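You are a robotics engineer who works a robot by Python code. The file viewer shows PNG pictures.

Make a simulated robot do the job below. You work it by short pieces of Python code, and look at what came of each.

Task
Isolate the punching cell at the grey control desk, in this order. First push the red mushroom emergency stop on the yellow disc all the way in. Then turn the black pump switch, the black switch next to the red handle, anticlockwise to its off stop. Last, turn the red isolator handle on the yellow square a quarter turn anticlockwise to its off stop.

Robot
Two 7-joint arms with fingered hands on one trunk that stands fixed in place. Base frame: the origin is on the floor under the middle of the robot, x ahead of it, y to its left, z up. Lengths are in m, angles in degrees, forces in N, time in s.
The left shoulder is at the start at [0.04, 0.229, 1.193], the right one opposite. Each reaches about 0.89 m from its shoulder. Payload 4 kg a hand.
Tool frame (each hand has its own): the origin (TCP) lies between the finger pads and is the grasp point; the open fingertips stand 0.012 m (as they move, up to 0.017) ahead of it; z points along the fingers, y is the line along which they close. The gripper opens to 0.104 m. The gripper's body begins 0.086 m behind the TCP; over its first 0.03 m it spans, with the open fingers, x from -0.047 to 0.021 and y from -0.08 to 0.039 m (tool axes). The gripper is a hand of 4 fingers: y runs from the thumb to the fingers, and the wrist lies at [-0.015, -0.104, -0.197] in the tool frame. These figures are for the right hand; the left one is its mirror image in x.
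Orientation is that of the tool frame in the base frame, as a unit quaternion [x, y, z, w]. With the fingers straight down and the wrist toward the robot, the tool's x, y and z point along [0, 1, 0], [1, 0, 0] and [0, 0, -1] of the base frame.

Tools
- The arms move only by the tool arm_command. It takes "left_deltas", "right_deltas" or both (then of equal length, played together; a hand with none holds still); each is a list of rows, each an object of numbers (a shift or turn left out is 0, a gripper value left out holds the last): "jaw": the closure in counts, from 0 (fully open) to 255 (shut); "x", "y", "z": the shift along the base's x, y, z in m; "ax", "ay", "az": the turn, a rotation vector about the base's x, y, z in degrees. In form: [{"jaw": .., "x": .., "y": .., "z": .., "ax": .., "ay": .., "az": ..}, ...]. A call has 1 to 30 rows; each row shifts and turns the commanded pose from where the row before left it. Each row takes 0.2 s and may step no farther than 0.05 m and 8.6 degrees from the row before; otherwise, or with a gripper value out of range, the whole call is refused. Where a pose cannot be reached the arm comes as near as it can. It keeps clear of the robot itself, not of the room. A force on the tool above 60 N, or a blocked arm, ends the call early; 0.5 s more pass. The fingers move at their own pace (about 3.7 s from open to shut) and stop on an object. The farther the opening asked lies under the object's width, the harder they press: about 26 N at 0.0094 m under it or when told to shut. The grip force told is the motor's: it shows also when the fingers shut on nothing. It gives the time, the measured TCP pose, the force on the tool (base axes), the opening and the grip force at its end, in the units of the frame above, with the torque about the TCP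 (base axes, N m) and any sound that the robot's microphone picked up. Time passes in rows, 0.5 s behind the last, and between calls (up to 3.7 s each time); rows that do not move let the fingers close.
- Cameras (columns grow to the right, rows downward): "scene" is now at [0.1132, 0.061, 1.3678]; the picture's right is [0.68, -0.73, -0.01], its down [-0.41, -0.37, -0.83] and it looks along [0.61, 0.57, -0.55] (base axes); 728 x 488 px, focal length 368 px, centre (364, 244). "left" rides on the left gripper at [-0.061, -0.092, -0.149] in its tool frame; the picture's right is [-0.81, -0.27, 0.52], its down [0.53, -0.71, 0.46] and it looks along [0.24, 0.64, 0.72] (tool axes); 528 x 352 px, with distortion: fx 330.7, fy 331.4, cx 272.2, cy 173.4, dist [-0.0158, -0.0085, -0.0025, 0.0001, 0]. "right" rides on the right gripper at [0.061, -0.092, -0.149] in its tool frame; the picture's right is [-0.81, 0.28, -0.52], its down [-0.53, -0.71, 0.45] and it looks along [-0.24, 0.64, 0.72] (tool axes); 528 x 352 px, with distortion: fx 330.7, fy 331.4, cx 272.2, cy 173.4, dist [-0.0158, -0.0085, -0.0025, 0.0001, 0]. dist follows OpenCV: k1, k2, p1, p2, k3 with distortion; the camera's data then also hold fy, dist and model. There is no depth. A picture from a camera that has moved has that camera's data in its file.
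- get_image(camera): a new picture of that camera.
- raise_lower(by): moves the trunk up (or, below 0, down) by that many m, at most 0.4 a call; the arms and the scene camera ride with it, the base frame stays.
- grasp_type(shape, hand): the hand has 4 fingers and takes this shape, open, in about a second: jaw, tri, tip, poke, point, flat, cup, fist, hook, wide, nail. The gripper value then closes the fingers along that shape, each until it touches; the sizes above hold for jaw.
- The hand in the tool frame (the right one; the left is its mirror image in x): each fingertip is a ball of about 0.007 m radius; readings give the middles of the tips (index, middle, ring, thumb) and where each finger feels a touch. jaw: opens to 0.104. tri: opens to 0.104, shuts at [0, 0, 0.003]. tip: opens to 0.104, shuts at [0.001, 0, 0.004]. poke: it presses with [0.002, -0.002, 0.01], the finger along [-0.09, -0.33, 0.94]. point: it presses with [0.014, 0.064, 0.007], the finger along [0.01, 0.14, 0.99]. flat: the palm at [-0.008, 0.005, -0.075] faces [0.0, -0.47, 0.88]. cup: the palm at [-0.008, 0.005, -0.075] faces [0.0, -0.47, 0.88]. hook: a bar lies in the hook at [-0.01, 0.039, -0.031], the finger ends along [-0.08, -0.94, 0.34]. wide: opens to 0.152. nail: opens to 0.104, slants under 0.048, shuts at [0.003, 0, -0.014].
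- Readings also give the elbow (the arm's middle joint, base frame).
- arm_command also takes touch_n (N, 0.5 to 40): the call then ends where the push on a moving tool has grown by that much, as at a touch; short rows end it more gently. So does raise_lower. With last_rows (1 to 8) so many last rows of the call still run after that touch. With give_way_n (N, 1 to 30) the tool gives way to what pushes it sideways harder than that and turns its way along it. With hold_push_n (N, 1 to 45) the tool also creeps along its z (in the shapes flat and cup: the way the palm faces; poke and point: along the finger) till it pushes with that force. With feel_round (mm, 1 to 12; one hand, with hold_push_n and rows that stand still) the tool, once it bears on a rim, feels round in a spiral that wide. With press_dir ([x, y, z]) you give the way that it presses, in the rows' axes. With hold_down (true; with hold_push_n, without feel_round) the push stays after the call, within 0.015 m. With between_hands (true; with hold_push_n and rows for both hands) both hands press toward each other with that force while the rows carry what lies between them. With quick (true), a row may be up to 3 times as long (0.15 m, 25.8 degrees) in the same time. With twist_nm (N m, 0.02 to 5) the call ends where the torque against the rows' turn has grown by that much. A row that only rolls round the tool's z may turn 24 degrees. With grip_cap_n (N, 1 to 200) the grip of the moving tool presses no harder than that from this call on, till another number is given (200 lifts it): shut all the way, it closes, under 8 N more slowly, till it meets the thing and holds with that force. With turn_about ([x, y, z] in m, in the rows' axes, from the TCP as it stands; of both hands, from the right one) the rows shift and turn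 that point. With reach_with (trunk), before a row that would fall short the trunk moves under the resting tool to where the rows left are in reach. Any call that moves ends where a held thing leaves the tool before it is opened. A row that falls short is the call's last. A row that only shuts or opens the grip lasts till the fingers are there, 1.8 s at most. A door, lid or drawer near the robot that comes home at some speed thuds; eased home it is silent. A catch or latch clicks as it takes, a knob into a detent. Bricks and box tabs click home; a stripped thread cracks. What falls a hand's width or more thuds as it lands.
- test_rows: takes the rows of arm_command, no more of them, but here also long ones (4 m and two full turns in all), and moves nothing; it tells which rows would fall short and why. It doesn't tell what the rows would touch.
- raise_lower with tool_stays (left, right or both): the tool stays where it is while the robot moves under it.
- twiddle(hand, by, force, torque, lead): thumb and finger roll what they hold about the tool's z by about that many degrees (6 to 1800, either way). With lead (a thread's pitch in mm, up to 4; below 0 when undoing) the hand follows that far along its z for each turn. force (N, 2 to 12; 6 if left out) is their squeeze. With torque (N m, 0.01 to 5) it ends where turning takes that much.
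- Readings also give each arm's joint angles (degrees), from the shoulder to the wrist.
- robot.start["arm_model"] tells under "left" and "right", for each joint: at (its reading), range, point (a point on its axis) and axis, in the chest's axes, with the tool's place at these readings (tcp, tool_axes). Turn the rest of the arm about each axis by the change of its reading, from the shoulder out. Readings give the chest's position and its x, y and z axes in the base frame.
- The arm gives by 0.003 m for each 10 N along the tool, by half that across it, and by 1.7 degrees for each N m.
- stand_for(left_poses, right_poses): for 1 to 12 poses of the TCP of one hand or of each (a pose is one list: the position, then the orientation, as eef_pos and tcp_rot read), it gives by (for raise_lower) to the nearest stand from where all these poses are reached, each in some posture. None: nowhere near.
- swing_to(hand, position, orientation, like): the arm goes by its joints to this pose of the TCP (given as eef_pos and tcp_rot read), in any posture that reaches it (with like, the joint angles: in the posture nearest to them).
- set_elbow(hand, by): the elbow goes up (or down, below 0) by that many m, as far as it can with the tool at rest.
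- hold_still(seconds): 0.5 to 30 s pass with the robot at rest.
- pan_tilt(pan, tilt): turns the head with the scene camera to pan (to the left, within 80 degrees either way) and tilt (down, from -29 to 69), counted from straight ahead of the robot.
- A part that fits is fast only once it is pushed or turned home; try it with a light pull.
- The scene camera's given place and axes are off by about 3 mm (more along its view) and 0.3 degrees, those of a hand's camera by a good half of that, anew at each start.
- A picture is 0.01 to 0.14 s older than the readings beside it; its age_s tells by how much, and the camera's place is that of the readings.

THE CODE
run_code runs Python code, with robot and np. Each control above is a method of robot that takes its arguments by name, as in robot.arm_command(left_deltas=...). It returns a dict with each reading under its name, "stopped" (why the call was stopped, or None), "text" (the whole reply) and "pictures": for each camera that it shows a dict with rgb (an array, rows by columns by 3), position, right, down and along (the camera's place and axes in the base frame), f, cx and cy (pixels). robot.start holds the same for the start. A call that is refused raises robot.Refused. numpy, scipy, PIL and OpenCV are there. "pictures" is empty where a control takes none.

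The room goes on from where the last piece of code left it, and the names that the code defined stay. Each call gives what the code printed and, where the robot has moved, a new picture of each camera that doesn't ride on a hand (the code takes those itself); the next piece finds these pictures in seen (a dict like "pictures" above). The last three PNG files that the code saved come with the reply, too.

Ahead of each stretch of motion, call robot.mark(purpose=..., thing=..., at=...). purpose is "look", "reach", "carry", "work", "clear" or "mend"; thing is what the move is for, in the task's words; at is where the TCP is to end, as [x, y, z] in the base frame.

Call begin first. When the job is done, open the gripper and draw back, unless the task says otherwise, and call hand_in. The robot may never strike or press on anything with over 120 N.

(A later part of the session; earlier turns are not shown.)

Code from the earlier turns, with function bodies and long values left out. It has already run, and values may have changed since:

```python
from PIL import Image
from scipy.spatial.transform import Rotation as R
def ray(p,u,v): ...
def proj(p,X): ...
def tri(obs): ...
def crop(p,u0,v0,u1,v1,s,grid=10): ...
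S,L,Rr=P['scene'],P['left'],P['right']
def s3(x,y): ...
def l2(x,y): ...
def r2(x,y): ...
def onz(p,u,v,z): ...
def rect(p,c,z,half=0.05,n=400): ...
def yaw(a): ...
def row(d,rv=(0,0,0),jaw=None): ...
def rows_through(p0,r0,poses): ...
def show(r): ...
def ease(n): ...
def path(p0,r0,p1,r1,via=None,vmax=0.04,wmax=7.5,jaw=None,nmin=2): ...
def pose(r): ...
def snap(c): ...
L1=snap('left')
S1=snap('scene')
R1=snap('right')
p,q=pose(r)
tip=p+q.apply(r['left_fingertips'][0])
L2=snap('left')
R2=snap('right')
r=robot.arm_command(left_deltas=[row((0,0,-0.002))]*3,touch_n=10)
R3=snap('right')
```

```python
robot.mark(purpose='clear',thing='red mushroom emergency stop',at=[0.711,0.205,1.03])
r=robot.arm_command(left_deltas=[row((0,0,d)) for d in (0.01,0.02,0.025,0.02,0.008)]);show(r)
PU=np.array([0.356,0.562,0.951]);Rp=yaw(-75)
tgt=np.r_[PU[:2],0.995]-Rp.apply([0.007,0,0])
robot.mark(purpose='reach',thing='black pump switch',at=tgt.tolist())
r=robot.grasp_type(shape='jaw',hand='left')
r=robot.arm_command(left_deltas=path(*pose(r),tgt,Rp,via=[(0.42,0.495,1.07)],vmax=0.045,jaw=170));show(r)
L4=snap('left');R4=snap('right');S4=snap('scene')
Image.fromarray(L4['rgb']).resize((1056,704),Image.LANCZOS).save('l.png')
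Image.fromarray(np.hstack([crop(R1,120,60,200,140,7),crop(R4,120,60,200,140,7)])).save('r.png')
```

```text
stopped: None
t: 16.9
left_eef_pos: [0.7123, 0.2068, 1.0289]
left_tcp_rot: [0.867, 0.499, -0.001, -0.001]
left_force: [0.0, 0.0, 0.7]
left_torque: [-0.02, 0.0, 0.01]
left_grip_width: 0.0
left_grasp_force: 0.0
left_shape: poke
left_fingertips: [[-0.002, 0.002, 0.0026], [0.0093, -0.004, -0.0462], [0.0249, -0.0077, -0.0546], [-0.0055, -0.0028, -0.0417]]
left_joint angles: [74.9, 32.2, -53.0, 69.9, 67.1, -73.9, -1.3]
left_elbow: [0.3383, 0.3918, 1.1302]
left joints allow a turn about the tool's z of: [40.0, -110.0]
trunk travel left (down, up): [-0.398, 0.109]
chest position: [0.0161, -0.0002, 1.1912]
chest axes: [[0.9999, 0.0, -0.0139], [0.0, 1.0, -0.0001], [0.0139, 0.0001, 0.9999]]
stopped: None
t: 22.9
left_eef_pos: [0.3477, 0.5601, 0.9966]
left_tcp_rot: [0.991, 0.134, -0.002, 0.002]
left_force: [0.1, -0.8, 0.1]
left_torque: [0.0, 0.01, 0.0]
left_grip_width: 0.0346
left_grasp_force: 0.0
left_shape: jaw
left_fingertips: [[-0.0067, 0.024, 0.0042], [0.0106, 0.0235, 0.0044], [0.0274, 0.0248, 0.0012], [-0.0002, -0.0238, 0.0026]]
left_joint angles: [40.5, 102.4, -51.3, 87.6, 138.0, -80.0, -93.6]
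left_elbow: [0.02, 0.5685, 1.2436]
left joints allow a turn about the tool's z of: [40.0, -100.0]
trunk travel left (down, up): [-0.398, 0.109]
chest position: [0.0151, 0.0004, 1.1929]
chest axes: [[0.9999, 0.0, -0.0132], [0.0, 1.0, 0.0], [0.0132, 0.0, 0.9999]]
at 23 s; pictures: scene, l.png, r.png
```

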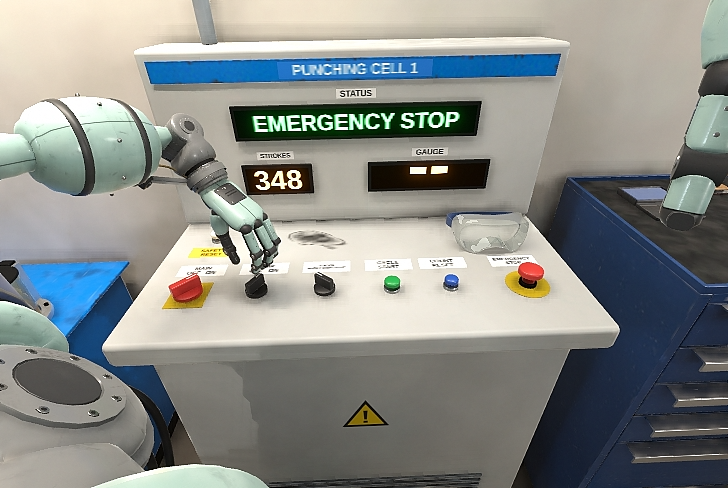

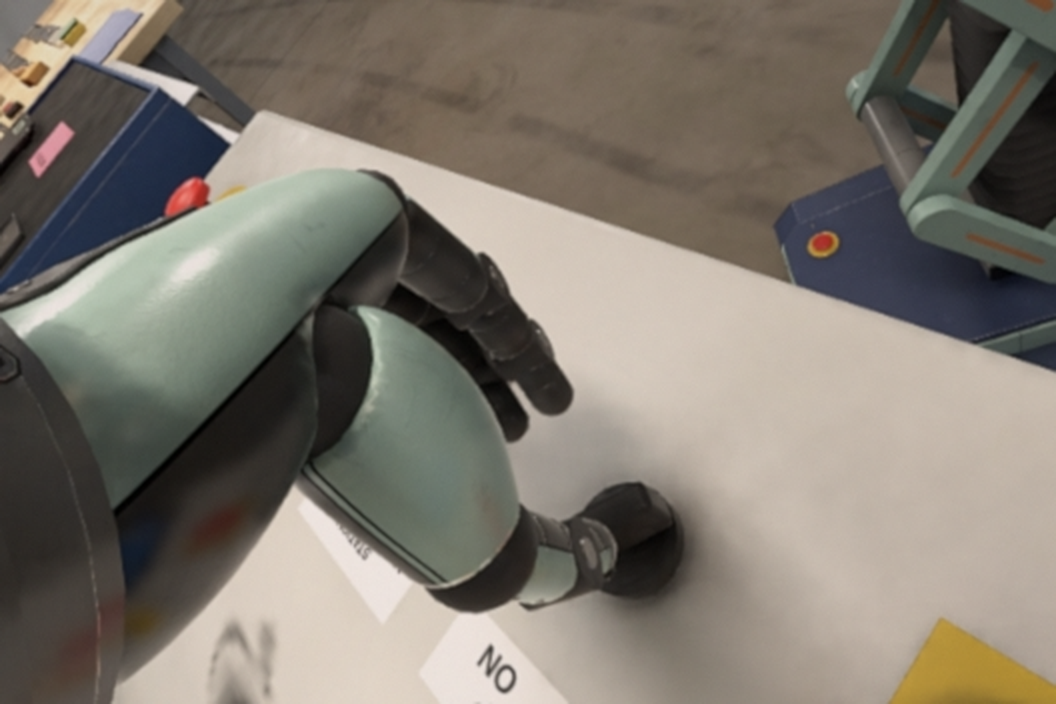

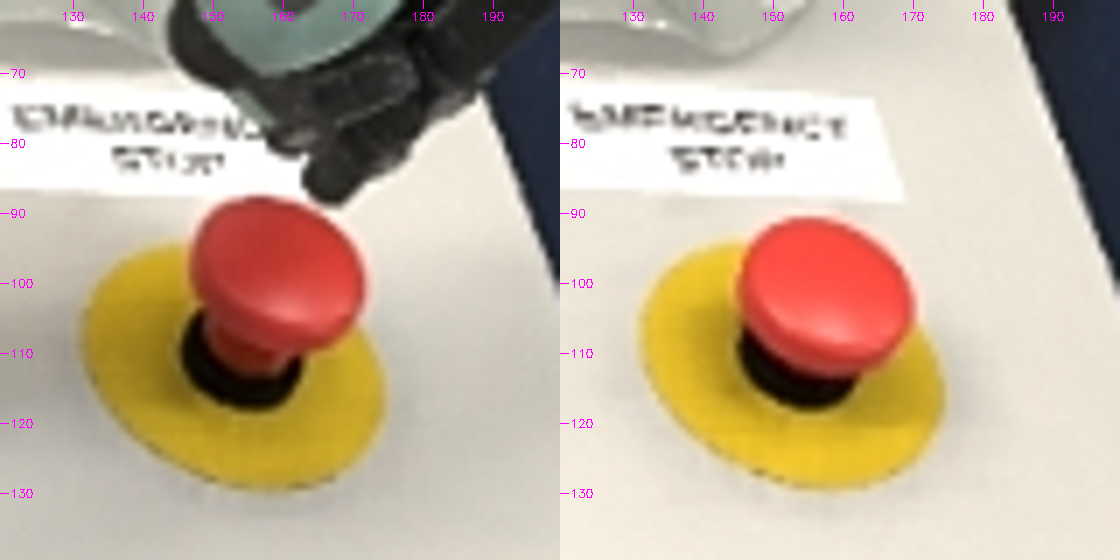

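```python
def bright(im,g=0.55): return (255*(im/255.)**g).astype(np.uint8)
Image.fromarray(bright(crop(L4,275,230,355,310,10))).save('l.png')
Image.fromarray(bright(np.vstack([np.hstack([rect(p,PU,z) for p in (S4,L,L4)]) for z in (0.951,0.932)]))).save('s.png')
print('sq BR',tri([(S,201.3,307),(L4,941/2-.25,618/2-.25)]),onz(L4,941/2-.25,618/2-.25,0.922))
print('pump TR',tri([s3(599,216),l2(619,550),(L4,419/2-.25,671/2-.25)]),onz(L4,419/2-.25,671/2-.25,0.922),onz(*l2(619,550),0.922))
print('stat BL',tri([s3(636,248),l2(670,529),(L4,384/2-.25,624/2-.25)]))
print('stat TL',tri([s3(642,214),l2(632,517),(L4,384/2-.25,624/2-.25)]))
```

```text
sq BR (array([0.2666, 0.5994, 0.9207]), [0.0022774280250702117, 0.002277428025070119]) [0.2688 0.5991 0.922 ]
pump TR (array([0.4543, 0.5917, 0.9229]), [0.0034556886427401707, 0.0039559562162934355, 0.0009602595162537972]) [0.4541 0.5909 0.922 ] [0.4589 0.5921 0.922 ]
stat BL (array([0.4644, 0.5604, 0.9116]), [0.009037317006253742, 0.01232062910285257, 0.017524002918476486])
stat TL (array([0.4743, 0.571 , 0.9233]), [0.0026822178370377275, 0.003158613738002135, 0.0007767022968802449])
at 23 s; pictures: l.png, s.png
```

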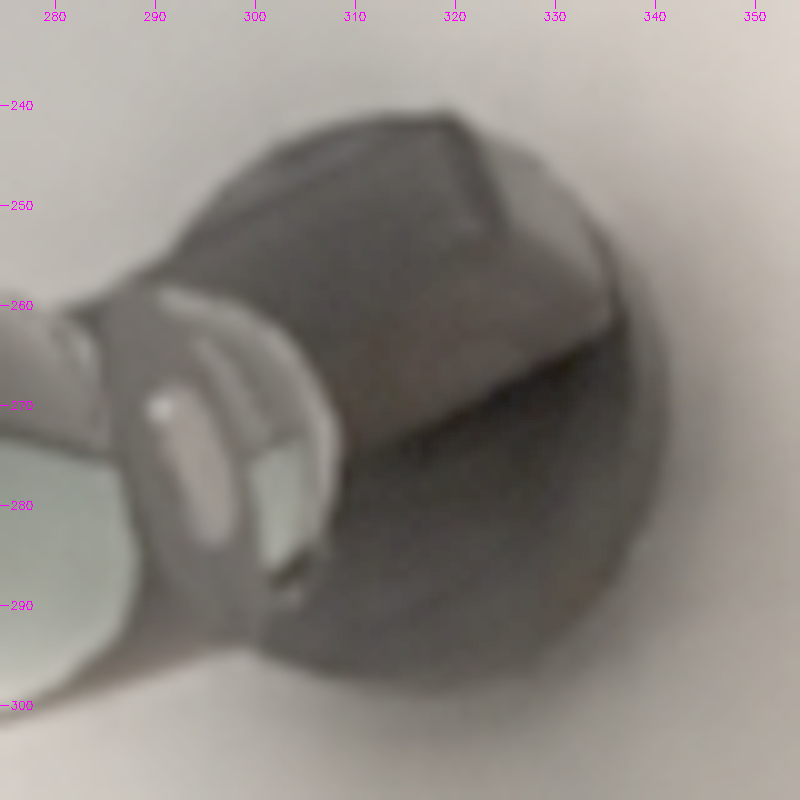

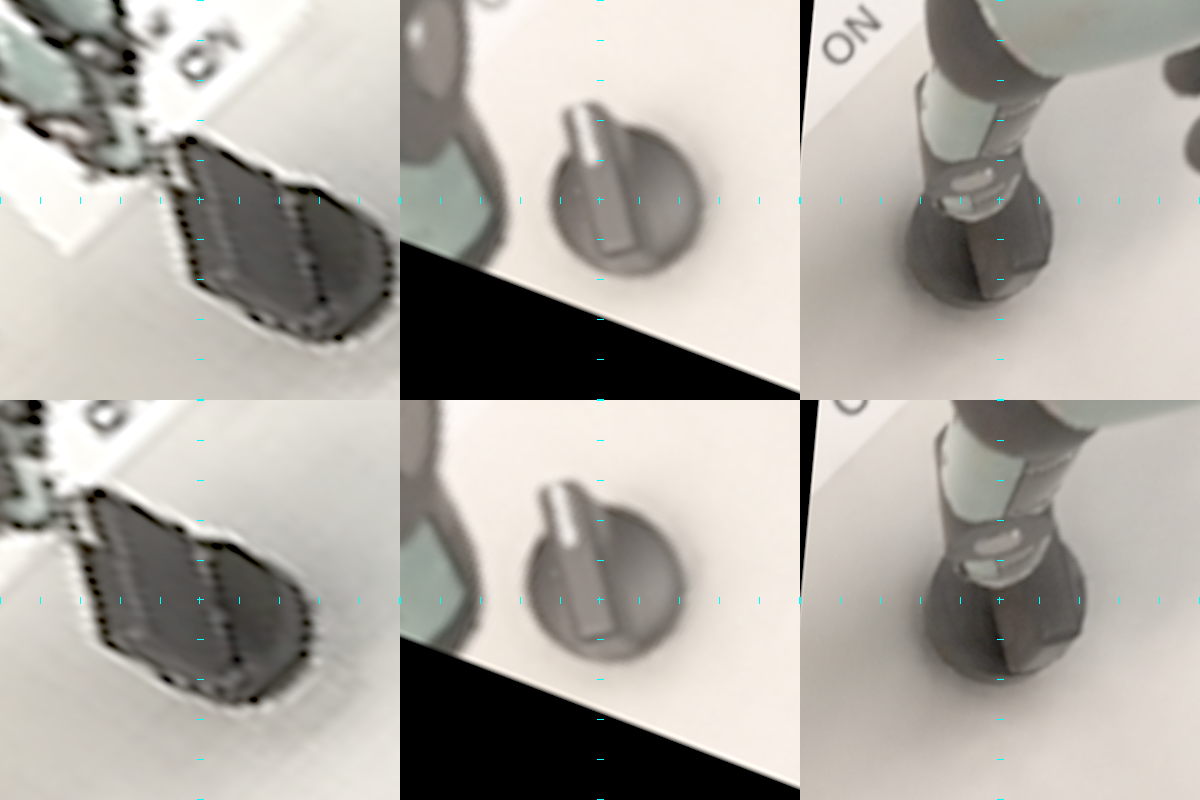

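```python
PU=np.array([0.3555,0.5605,0.953])
tgt=np.r_[PU[:2],0.948]-Rp.apply([0.007,0,0])
robot.mark(purpose='reach',thing='black pump switch',at=tgt.tolist())
r=robot.arm_command(left_deltas=path(*pose(r),tgt,Rp,vmax=0.012,jaw=190),touch_n=4);show(r)
if r['stopped'] is None:
    r=robot.arm_command(left_deltas=[{'jaw':255},{}],grip_cap_n=20);show(r)
L5=snap('left');S5=snap('scene')
Image.fromarray(bright(crop(L5,210,170,350,310,6))).save('l.png')
Image.fromarray(bright(crop(S5,205,230,305,320,8))).save('s.png')
```

```text
stopped: None
t: 25.5
left_eef_pos: [0.3494, 0.5585, 0.9472]
left_tcp_rot: [0.991, 0.131, 0.0, 0.001]
left_force: [0.4, 0.0, 0.2]
left_torque: [-0.03, 0.0, 0.01]
left_grip_width: 0.0276
left_grasp_force: 0.0
left_shape: jaw
left_fingertips: [[-0.0049, 0.0207, 0.0037], [0.0094, 0.021, 0.0037], [0.0266, 0.0201, 0.0009], [-0.0002, -0.021, 0.003]]
left_joint angles: [38.0, 100.4, -55.6, 87.4, 138.1, -74.3, -98.1]
left_elbow: [0.0269, 0.5741, 1.232]
left joints allow a turn about the tool's z of: [100.0, -110.0]
trunk travel left (down, up): [-0.398, 0.109]
chest position: [0.0151, 0.0004, 1.1929]
chest axes: [[0.9999, 0.0, -0.0133], [0.0, 1.0, 0.0], [0.0133, 0.0, 0.9999]]
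stopped: None
t: 27.3
left_eef_pos: [0.3497, 0.5574, 0.9453]
left_tcp_rot: [0.991, 0.13, 0.001, 0.001]
left_force: [1.3, -0.7, 0.4]
left_mean force: [0.25, -0.98, 0.17]
left_torque: [-0.01, 0.01, -0.02]
left_grip_width: 0.0069
left_grasp_force: 20.3
left_shape: jaw
left_fingertips: [[-0.0072, 0.0079, 0.0039], [0.0104, 0.0085, 0.0039], [0.0271, 0.008, -0.0003], [-0.0013, -0.0129, 0.0022]]
left_touch: [[-0.0074, 0.004, 0.0039], [0.0107, 0.0034, 0.0037], [0.0268, 0.0025, 0.0003], [-0.0007, -0.0075, 0.0019]]
left_joint angles: [38.0, 100.3, -55.6, 87.4, 138.1, -74.3, -98.1]
left_elbow: [0.032, 0.5717, 1.2335]
left joints allow a turn about the tool's z of: [100.0, -110.0]
trunk travel left (down, up): [-0.398, 0.109]
chest position: [0.0156, 0.0002, 1.1929]
chest axes: [[0.9999, 0.0, -0.0137], [0.0, 1.0, 0.0001], [0.0137, -0.0001, 0.9999]]
at 27 s; pictures: scene, l.png, s.png
```

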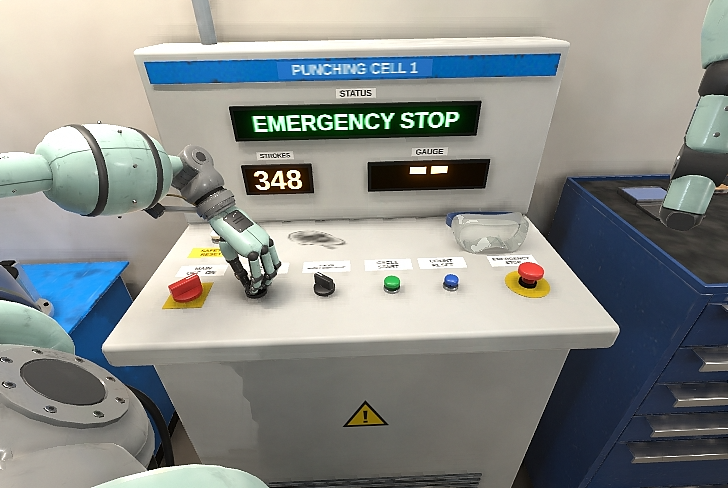

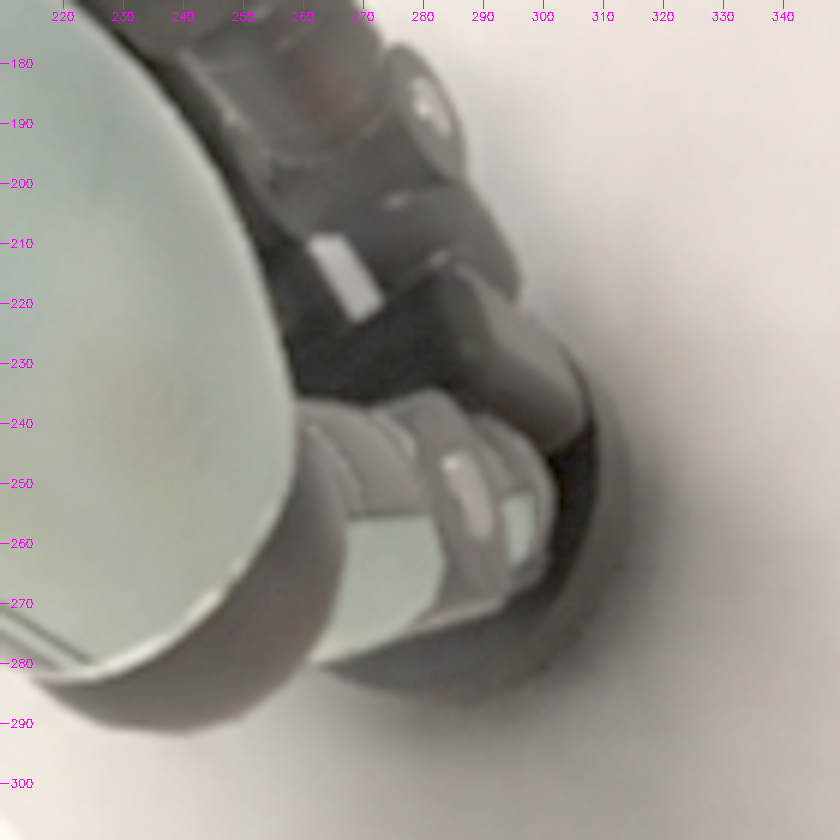

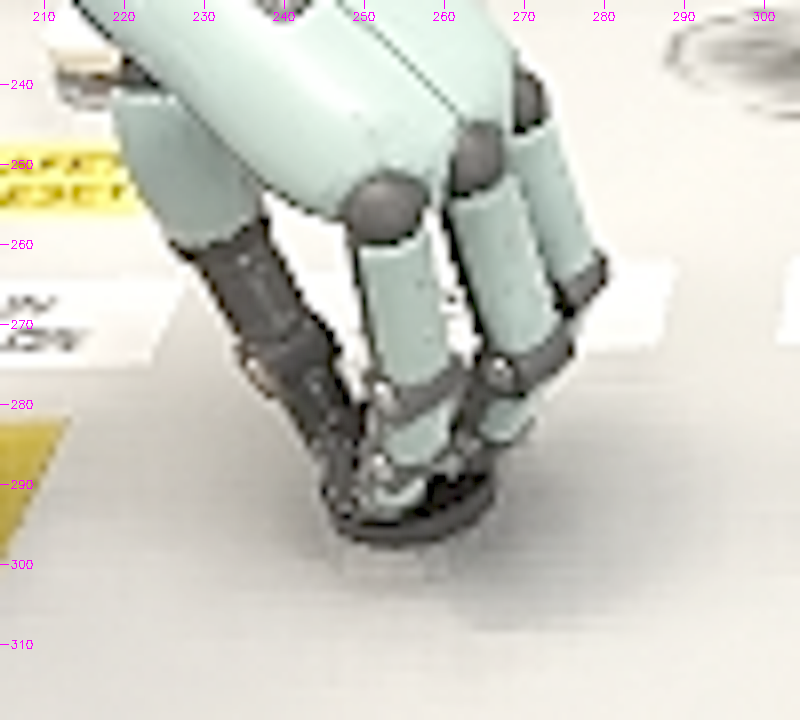

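```python
p,q=pose(r);ta=q.apply([0.007,-0.0018,0]);ta[2]=0
end=p+ta-R.from_euler('z',60,degrees=True).apply(ta)
robot.mark(purpose='work',thing='black pump switch',at=end.tolist())
def yawof(r):
    y=pose(r)[1].apply([1,0,0]);return np.degrees(np.arctan2(y[1],y[0]))
r=robot.arm_command(left_deltas=[{'az':a} for a in [2,3]+[4]*11+[3]*2+[2]*9],turn_about=ta.tolist(),twist_nm=0.5);show(r);print(yawof(r))
L6=snap('left');S6=snap('scene')
Image.fromarray(bright(crop(L6,210,170,350,310,6))).save('l.png')
Image.fromarray(bright(crop(S6,205,230,305,320,8))).save('s.png')
```

```text
stopped: None
t: 32.9
left_eef_pos: [0.3582, 0.5539, 0.9465]
left_tcp_rot: [0.724, 0.69, 0.003, -0.003]
left_force: [0.6, 0.2, 1.5]
left_torque: [0.03, 0.0, -0.36]
left_grip_width: 0.0057
left_grasp_force: 20.7
left_shape: jaw
left_fingertips: [[-0.0061, 0.0056, 0.0027], [0.0105, 0.0095, 0.0047], [0.0281, 0.0119, 0.0007], [0.0006, -0.0145, 0.0033]]
left_touch: [[-0.0055, 0.0005, 0.0031], [0.0109, 0.0047, 0.0049], [0.0275, 0.0086, 0.0006], [-0.0003, -0.0105, 0.0025]]
left_joint angles: [15.2, 123.9, -56.3, 116.5, 136.0, -8.2, -30.5]
left_elbow: [0.0106, 0.5327, 1.3663]
left joints allow a turn about the tool's z of: [180.0, -30.0]
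trunk travel left (down, up): [-0.398, 0.109]
chest position: [0.0152, 0.0003, 1.1929]
chest axes: [[0.9999, 0.0, -0.0134], [0.0, 1.0, 0.0001], [0.0134, -0.0001, 0.9999]]
heard: click
87.2450972695726
at 33 s; pictures: scene, l.png, s.png
```

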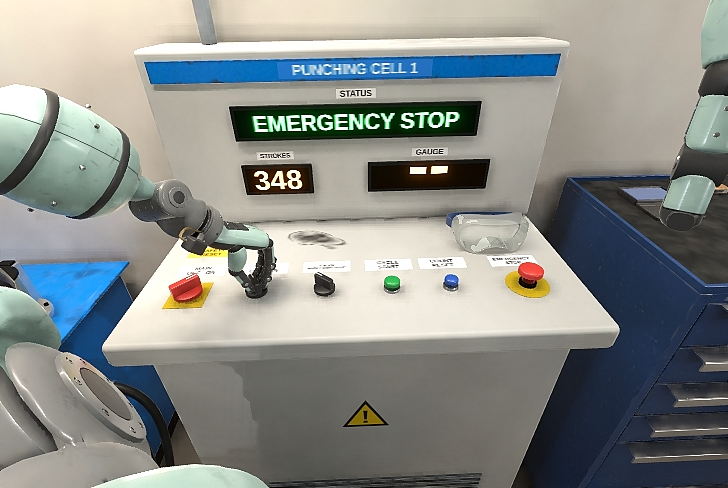

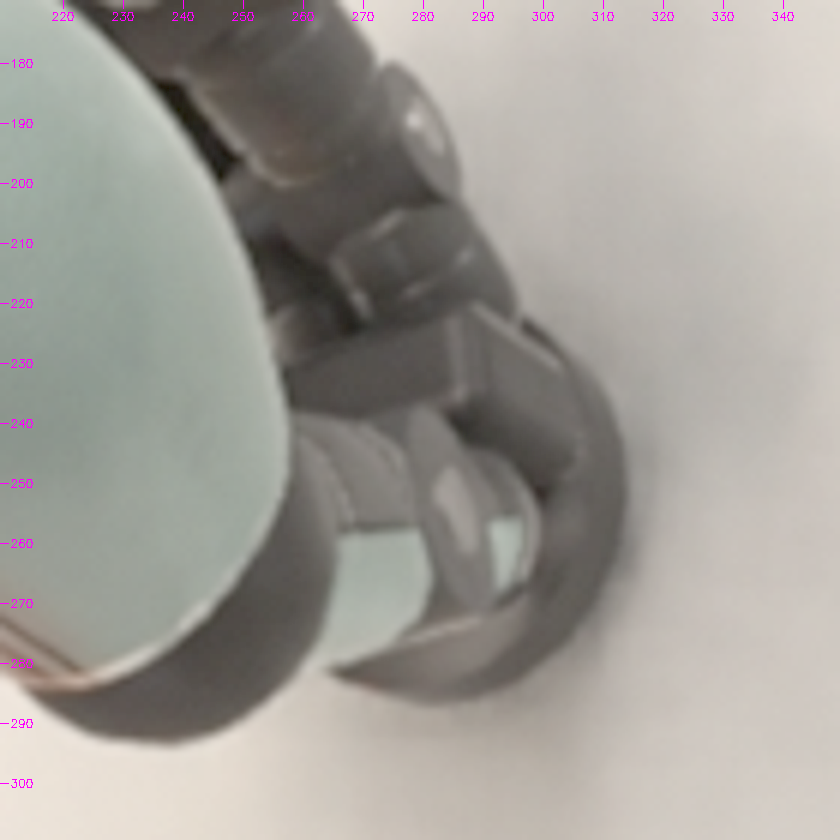

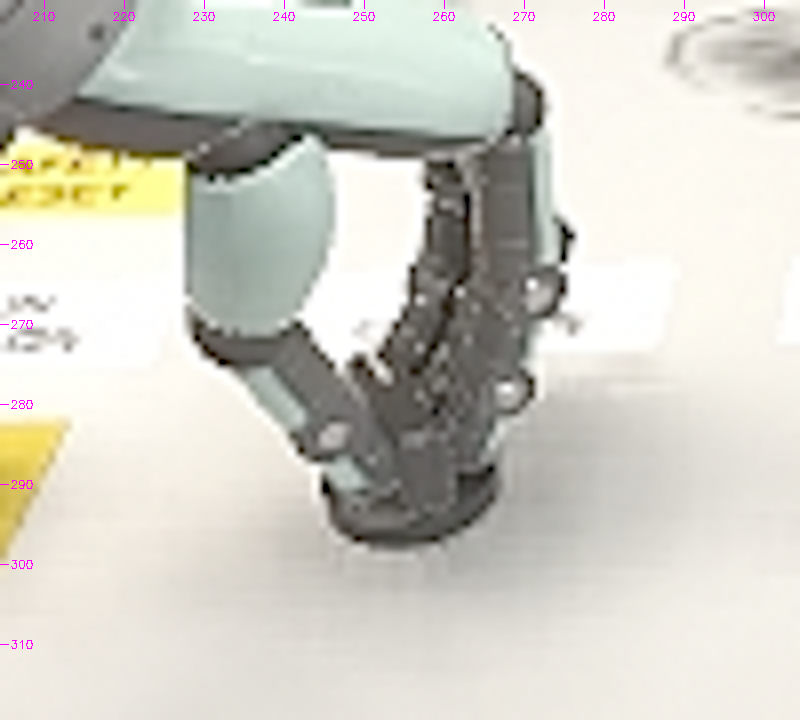

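```python
def ang(p,a,b,z):
    d=onz(p,*b,z)-onz(p,*a,z);return np.degrees(np.arctan2(d[1],d[0]))
c6=lambda x,y:(210+x/6-.5,170+y/6-.5)
print(ang(L6,c6(455,312),c6(295,362),0.953))
Image.fromarray(bright(np.hstack([rect(p,PU,0.953,half=0.03,n=500) for p in (L5,L6)]))).save('l.png')
IS=np.array([0.267,0.6485,0.957])
p,q=pose(r)
seq=[(p+[0,0,0.04],q),(np.r_[IS[:2],0.995]-yaw(-90).apply([0.01,0,0]),yaw(-90)),(np.r_[IS[:2],0.948]-yaw(-90).apply([0.01,0,0]),yaw(-90)),(np.r_[IS[:2],0.948]-yaw(-40).apply([0.01,0,0]),yaw(-40)),(np.r_[IS[:2],0.948]-yaw(0).apply([0.01,0,0]),yaw(0)),(np.r_[IS[:2],0.948]-yaw(15).apply([0.01,0,0]),yaw(15)),(np.r_[IS[:2],0.948]-yaw(25).apply([0.01,0,0]),yaw(25))]
print(robot.test_rows(left_deltas=rows_through(p,q,seq))['text'])
```

```text
72.02739480499127
every row is in reach
left fingertips at the last pose, as now bent (base frame): [[0.279, 0.637, 0.945], [0.274, 0.653, 0.943], [0.269, 0.67, 0.947], [0.257, 0.635, 0.945]]
at 33 s; pictures: scene, l.png
```

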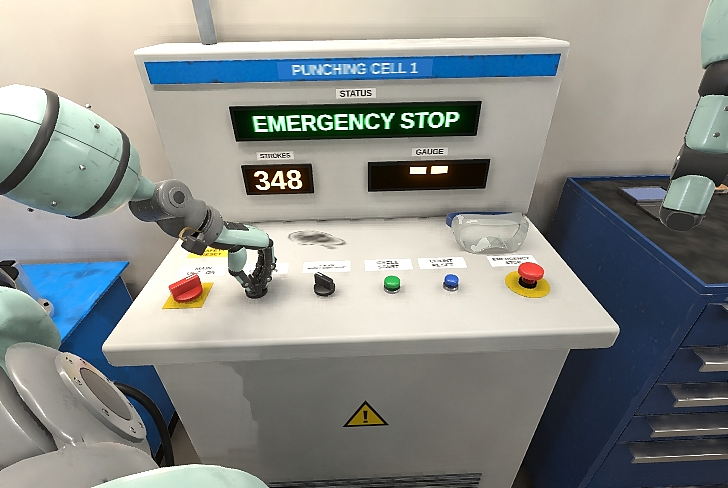

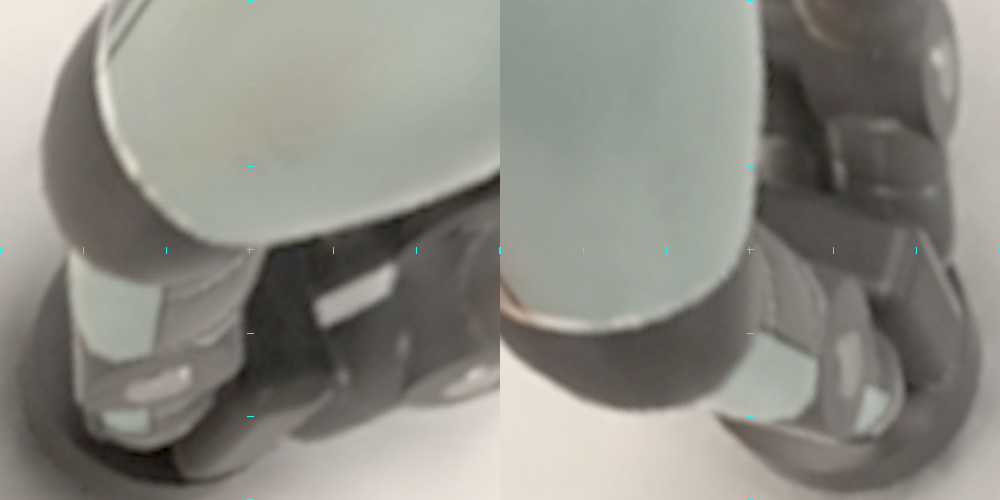

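```python
p,q=pose(r)
robot.mark(purpose='clear',thing='black pump switch',at=(p+[0,0,0.03]).tolist())
r=robot.arm_command(left_deltas=[{'jaw':175}])
Ri=yaw(-90);tgt=np.r_[IS[:2],0.995]-Ri.apply([0.010,0,0])
robot.mark(purpose='reach',thing='red isolator handle',at=tgt.tolist())
p,q=pose(r)
up=[row((0,0,d)) for d in (0.005,0.010,0.012)]
p1=p+[0,0,0.027]
rows=path(np.r_[p1[:2],tgt[2]],q,tgt,Ri,wmax=8.4)
rest=tgt[2]-p1[2]
for i,f in enumerate((0.45,0.3,0.17,0.08)): rows[i]['z']+=rest*f
r=robot.arm_command(left_deltas=up+rows);show(r)
L7=snap('left');S7=snap('scene')
Image.fromarray(L7['rgb']).resize((1056,704),Image.LANCZOS).save('l.png')
Image.fromarray(bright(np.vstack([np.hstack([rect(S7,IS,0.957),rect(L7,IS,0.957),rect(L7,IS,0.922)]),np.hstack([rect(S7,PU,0.953),rect(L7,PU,0.953),rect(L7,IS,0.934)])]),0.75)).save('s.png')
```

```text
stopped: None
t: 40.3
left_eef_pos: [0.2592, 0.6481, 0.9965]
left_tcp_rot: [1.0, -0.002, -0.003, 0.003]
left_force: [0.1, -0.3, -0.4]
left_torque: [-0.01, 0.02, 0.0]
left_grip_width: 0.0331
left_grasp_force: 0.0
left_shape: jaw
left_fingertips: [[-0.0058, 0.0225, 0.0037], [0.0114, 0.0227, 0.003], [0.0283, 0.0244, 0.0014], [0.0007, -0.0231, 0.0035]]
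left_joint angles: [48.0, 104.4, -62.4, 72.5, 135.5, -99.6, -120.9]
left_elbow: [0.0067, 0.5702, 1.2407]
left joints allow a turn about the tool's z of: [30.0, -140.0]
trunk travel left (down, up): [-0.398, 0.109]
chest position: [0.0158, 0.0009, 1.1915]
chest axes: [[0.9999, 0.0, -0.0133], [0.0, 1.0, -0.0001], [0.0133, 0.0001, 0.9999]]
at 40 s; pictures: scene, l.png, s.png
```

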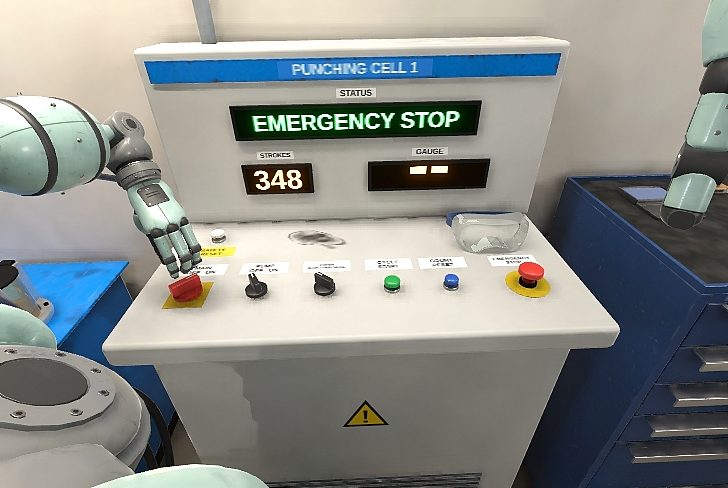

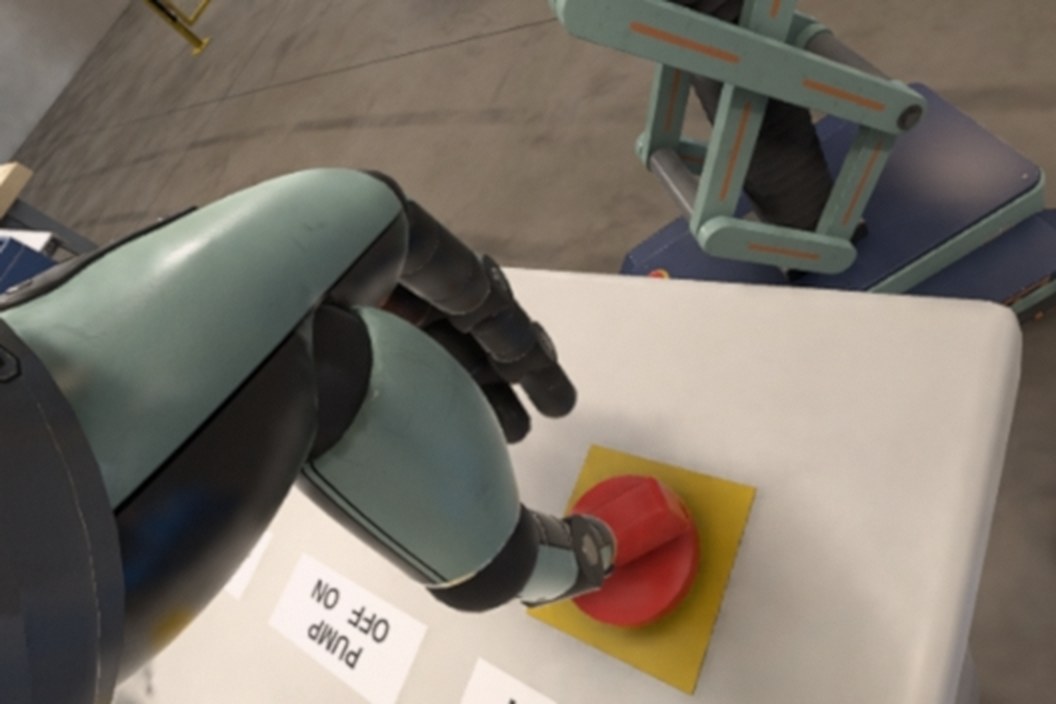

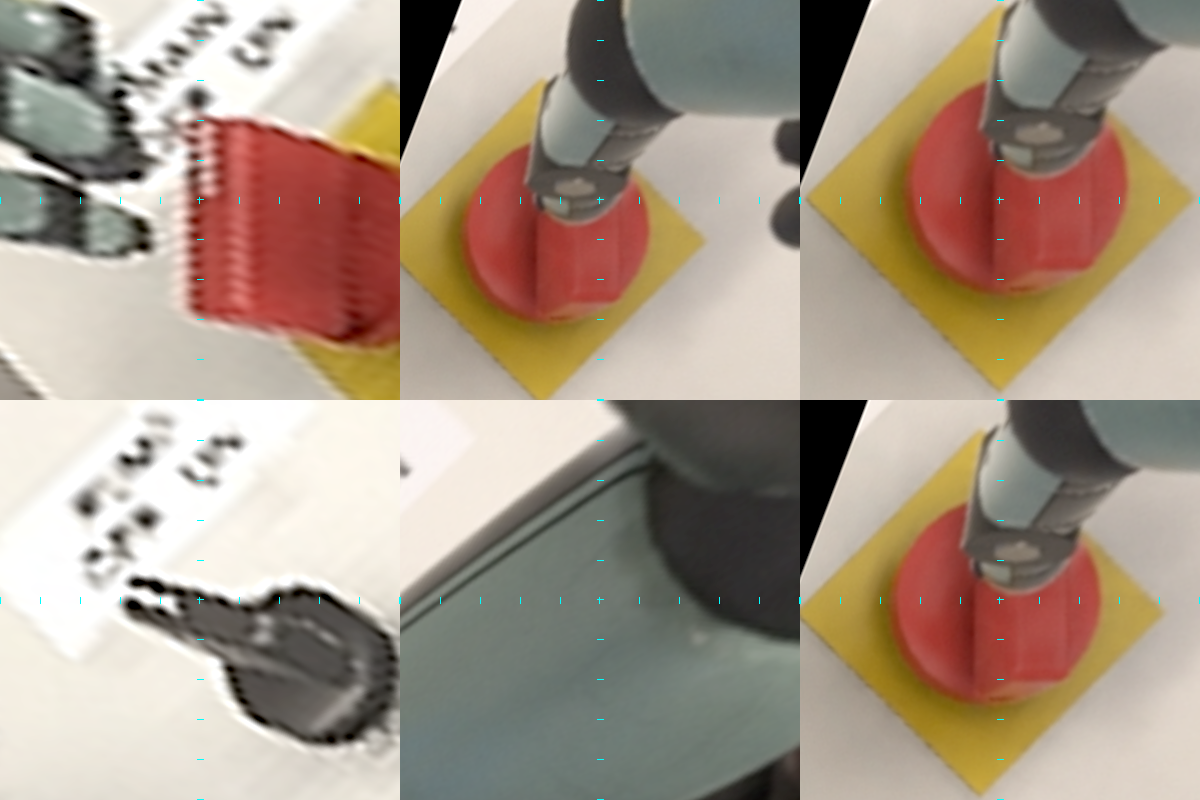

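```python
tgt=np.r_[IS[:2],0.9485]-Ri.apply([0.011,0,0])
robot.mark(purpose='reach',thing='red isolator handle',at=tgt.tolist())
r=robot.arm_command(left_deltas=path(*pose(r),tgt,Ri,vmax=0.012,jaw=185),touch_n=4);show(r)
if r['stopped'] is None:
    r=robot.arm_command(left_deltas=[{'jaw':255},{}],grip_cap_n=30);show(r)
L8=snap('left');S8=snap('scene')
Image.fromarray(bright(crop(L8,210,170,350,310,6),0.8)).save('l.png')
Image.fromarray(bright(crop(S8,135,230,235,320,8),0.8)).save('s.png')
```

```text
stopped: None
t: 42.7
left_eef_pos: [0.2556, 0.6482, 0.9477]
left_tcp_rot: [1.0, 0.0, 0.0, 0.0]
left_force: [-1.0, -0.1, 0.1]
left_torque: [0.01, 0.03, -0.01]
left_grip_width: 0.0298
left_grasp_force: 0.0
left_shape: jaw
left_fingertips: [[-0.006, 0.0217, 0.0043], [0.0112, 0.0213, 0.0045], [0.0278, 0.0221, 0.0004], [0.0001, -0.0219, 0.002]]
left_joint angles: [46.1, 103.0, -68.5, 72.3, 137.1, -92.9, -125.7]
left_elbow: [0.0099, 0.5716, 1.2323]
left joints allow a turn about the tool's z of: [70.0, -150.0]
trunk travel left (down, up): [-0.398, 0.109]
chest position: [0.0157, 0.0008, 1.1915]
chest axes: [[0.9999, 0.0, -0.0132], [0.0, 1.0, 0.0], [0.0132, 0.0, 0.9999]]
stopped: None
t: 44.6
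left_eef_pos: [0.2559, 0.648, 0.9483]
left_tcp_rot: [1.0, -0.002, 0.0, 0.001]
left_force: [1.4, -1.9, 1.7]
left_mean force: [0.14, -0.95, -0.04]
left_torque: [-0.04, -0.05, -0.04]
left_grip_width: 0.0081
left_grasp_force: 26.2
left_shape: jaw
left_fingertips: [[-0.0124, 0.0099, 0.0041], [0.0114, 0.0098, 0.0031], [0.0265, 0.0097, 0.0008], [-0.0021, -0.0133, 0.003]]
left_touch: [[-0.0117, 0.0059, 0.0047], [0.0112, 0.0059, 0.0036], [0.0269, 0.0057, 0.0016], [-0.0015, -0.0103, 0.0036]]
left_joint angles: [46.1, 102.9, -68.4, 72.3, 137.1, -93.0, -125.7]
left_elbow: [0.0099, 0.5716, 1.2323]
left joints allow a turn about the tool's z of: [70.0, -150.0]
trunk travel left (down, up): [-0.398, 0.109]
chest position: [0.0163, 0.0002, 1.1922]
chest axes: [[0.9999, 0.0, -0.0139], [0.0, 1.0, 0.0], [0.0139, 0.0, 0.9999]]
heard: click
at 45 s; pictures: scene, l.png, s.png
```

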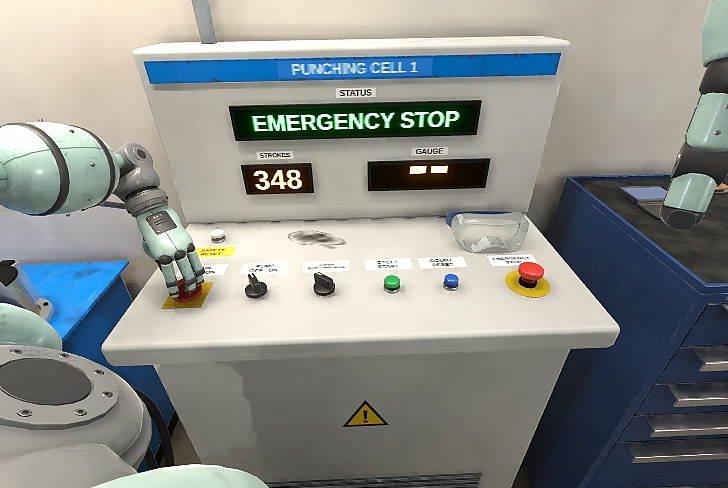

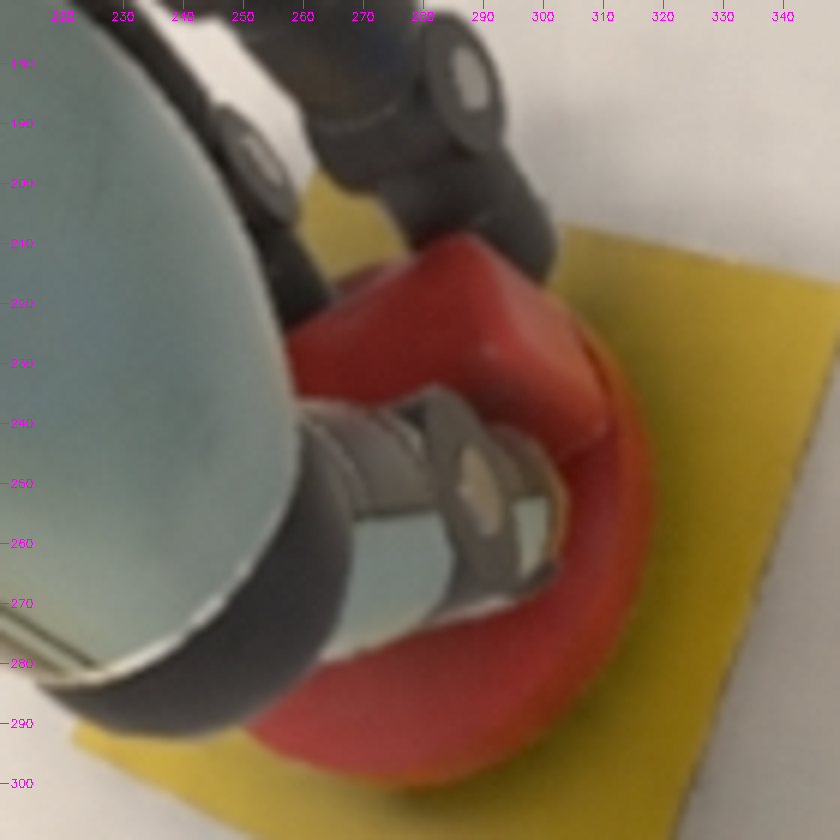

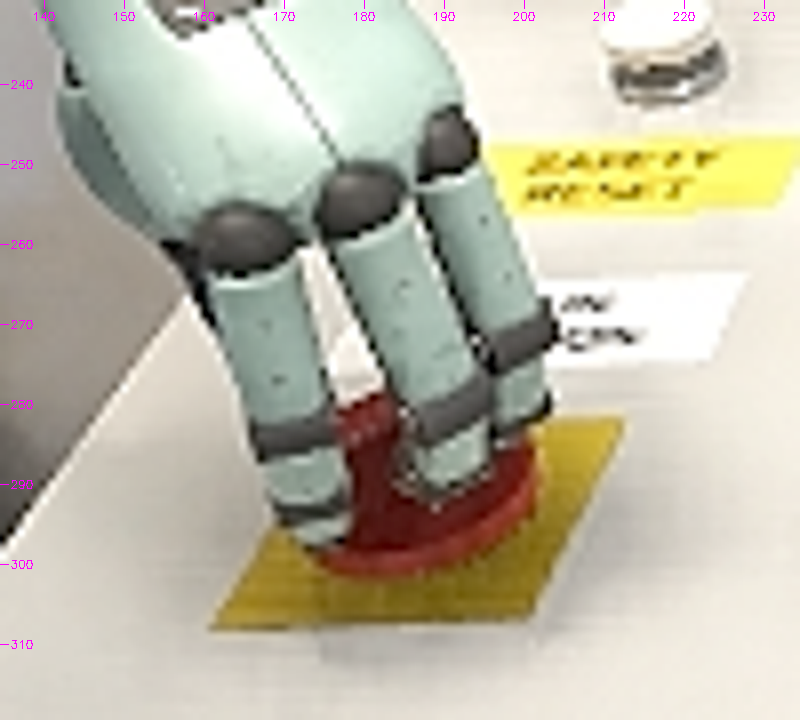

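```python
p,q=pose(r);ta=q.apply([0.011,-0.001,0]);ta[2]=0
end=p+ta-R.from_euler('z',100,degrees=True).apply(ta)
robot.mark(purpose='work',thing='red isolator handle',at=end.tolist())
A=[2,4]+[5]*16+[4,3,3,2,2,2];print(sum(A))
r=robot.arm_command(left_deltas=[{'az':a} for a in A],turn_about=ta.tolist(),twist_nm=0.8);show(r);print(yawof(r))
L9=snap('left');S9=snap('scene')
Image.fromarray(bright(crop(L9,210,170,350,310,6),0.8)).save('l.png')
Image.fromarray(bright(np.hstack([rect(p_,IS,0.955,half=0.04,n=500) for p_ in (S9,L9)]),0.8)).save('s.png')
```

```text
102
stopped: None
t: 49.9
left_eef_pos: [0.273, 0.6346, 0.947]
left_tcp_rot: [0.635, 0.773, 0.001, -0.003]
left_force: [2.9, -4.3, 0.0]
left_torque: [0.01, -0.04, -0.38]
left_grip_width: 0.0078
left_grasp_force: 25.9
left_shape: jaw
left_fingertips: [[-0.005, 0.0085, 0.0034], [0.0105, 0.0121, 0.0039], [0.0285, 0.0132, 0.0019], [0.0053, -0.0149, 0.0028]]
left_touch: [[-0.0041, 0.0039, 0.0035], [0.0117, 0.0076, 0.0034], [0.0286, 0.0099, 0.0017], [0.0035, -0.0102, 0.0032]]
left_joint angles: [35.8, 128.1, -78.9, 112.5, 137.1, -12.3, -33.1]
left_elbow: [-0.062, 0.516, 1.3497]
left joints allow a turn about the tool's z of: [150.0, -40.0]
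trunk travel left (down, up): [-0.398, 0.109]
chest position: [0.016, -0.0008, 1.1923]
chest axes: [[0.9999, 0.0, -0.0139], [0.0, 1.0, 0.001], [0.0139, -0.001, 0.9999]]
heard: click
101.19513482780417
at 50 s; pictures: scene, l.png, s.png
```

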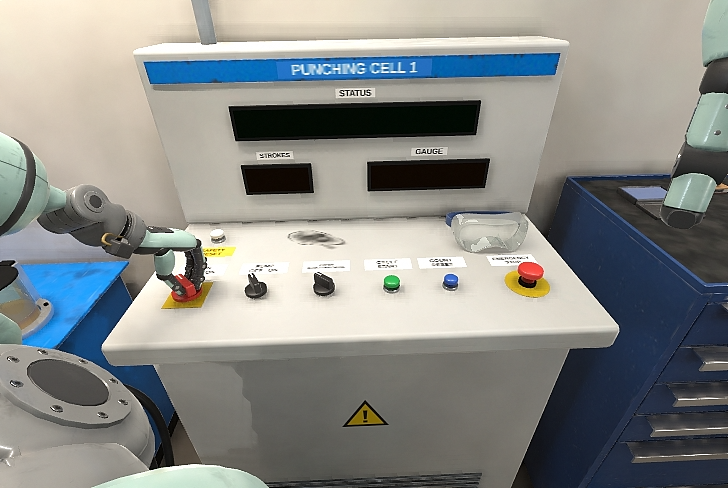

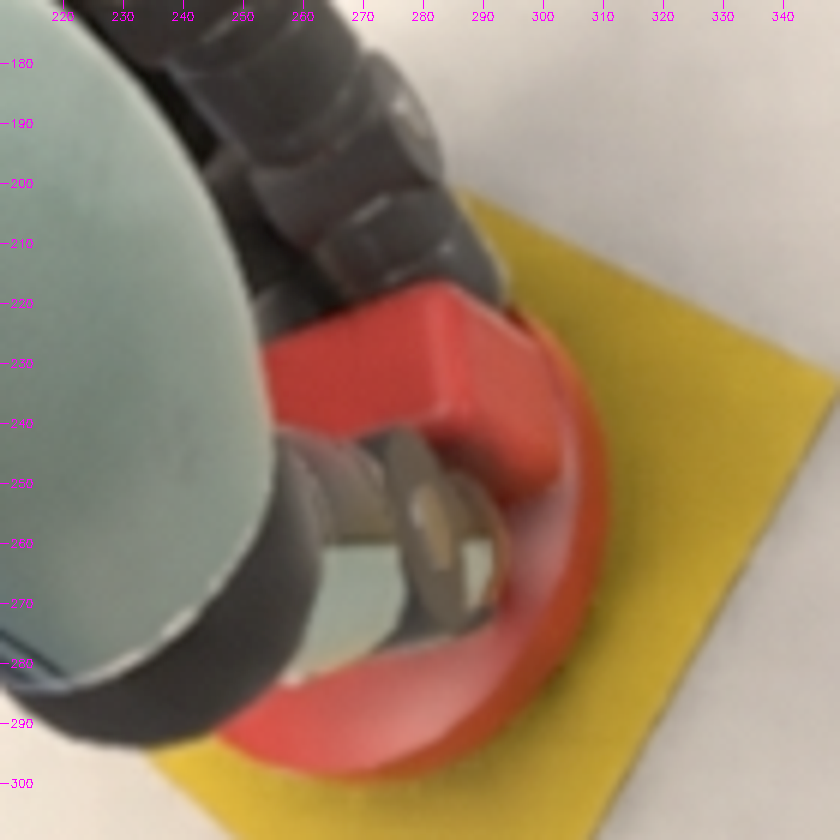

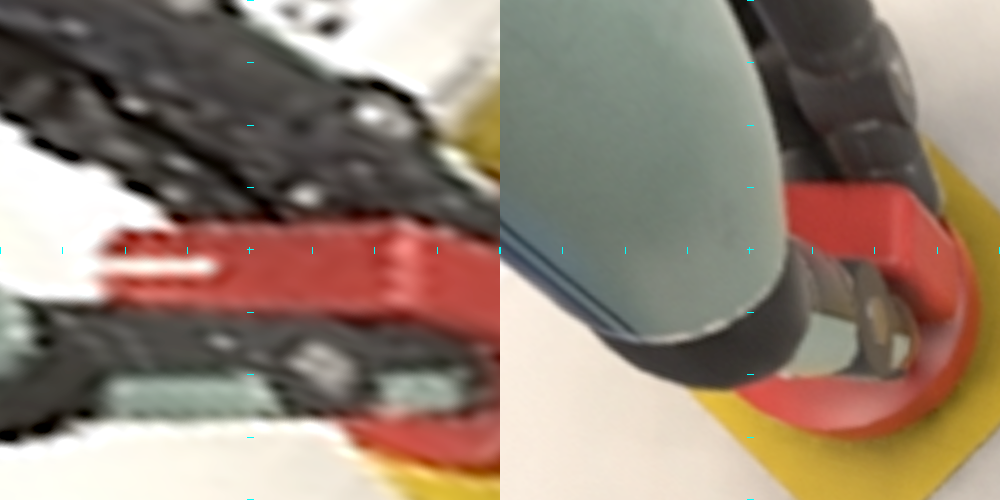

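```python
p,q=pose(r);tgt=np.array([0.27,0.58,1.17])
rows=path(p,q,tgt,yaw(0),via=[p+[0,0,0.10],p+[0,0,0.17]],vmax=0.03)
z=0
for w in rows:
    z+=w['z']
    if z>0.05:w['jaw']=0
t=robot.test_rows(left_deltas=rows)['text'];print(t)
robot.mark(purpose='clear',thing='red isolator handle',at=tgt.tolist())
if 'every row' in t:
    r=robot.arm_command(left_deltas=[{'jaw':165}]+rows+[{'jaw':0}],grip_cap_n=200);show(r)
SA=snap('scene');RA=snap('right')
Image.fromarray(SA['rgb'][190:380,90:640]).resize((1650,570),Image.LANCZOS).save('s.png')
ST=(0.435,0.478)
Image.fromarray(bright(np.vstack([np.hstack([rect(s,IS,0.955),rect(s,PU,0.953),rect(s,ST,0.953)]) for s in (S,SA)]),0.8)).save('l.png')
Image.fromarray(np.hstack([crop(x,120,60,200,140,5) for x in (R1,R3,RA)])).save('r.png')
```

```text
every row is in reach
left fingertips at the last pose, as now bent (base frame): [[0.274, 0.58, 1.167], [0.278, 0.596, 1.166], [0.28, 0.613, 1.168], [0.251, 0.589, 1.167]]
stopped: None
t: 54.9
left_eef_pos: [0.2664, 0.5827, 1.1696]
left_tcp_rot: [0.701, 0.713, -0.001, 0.0]
left_force: [-0.1, 1.2, -0.5]
left_torque: [0.02, -0.01, 0.04]
left_grip_width: 0.0976
left_grasp_force: 0.1
left_shape: jaw
left_fingertips: [[-0.0058, 0.0559, 0.0049], [0.0117, 0.0595, 0.0047], [0.0274, 0.06, -0.0001], [0.0003, -0.0596, 0.0018]]
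left_joint angles: [58.1, 136.9, -52.2, 111.7, 127.8, -58.3, -18.2]
left_elbow: [-0.1484, 0.4784, 1.3315]
left joints allow a turn about the tool's z of: [150.0, -200.0]
trunk travel left (down, up): [-0.398, 0.109]
chest position: [0.0167, 0.0008, 1.1928]
chest axes: [[0.9999, 0.0, -0.0132], [0.0, 1.0, -0.0003], [0.0132, 0.0003, 0.9999]]
at 55 s; pictures: scene, s.png, l.png, r.png
```

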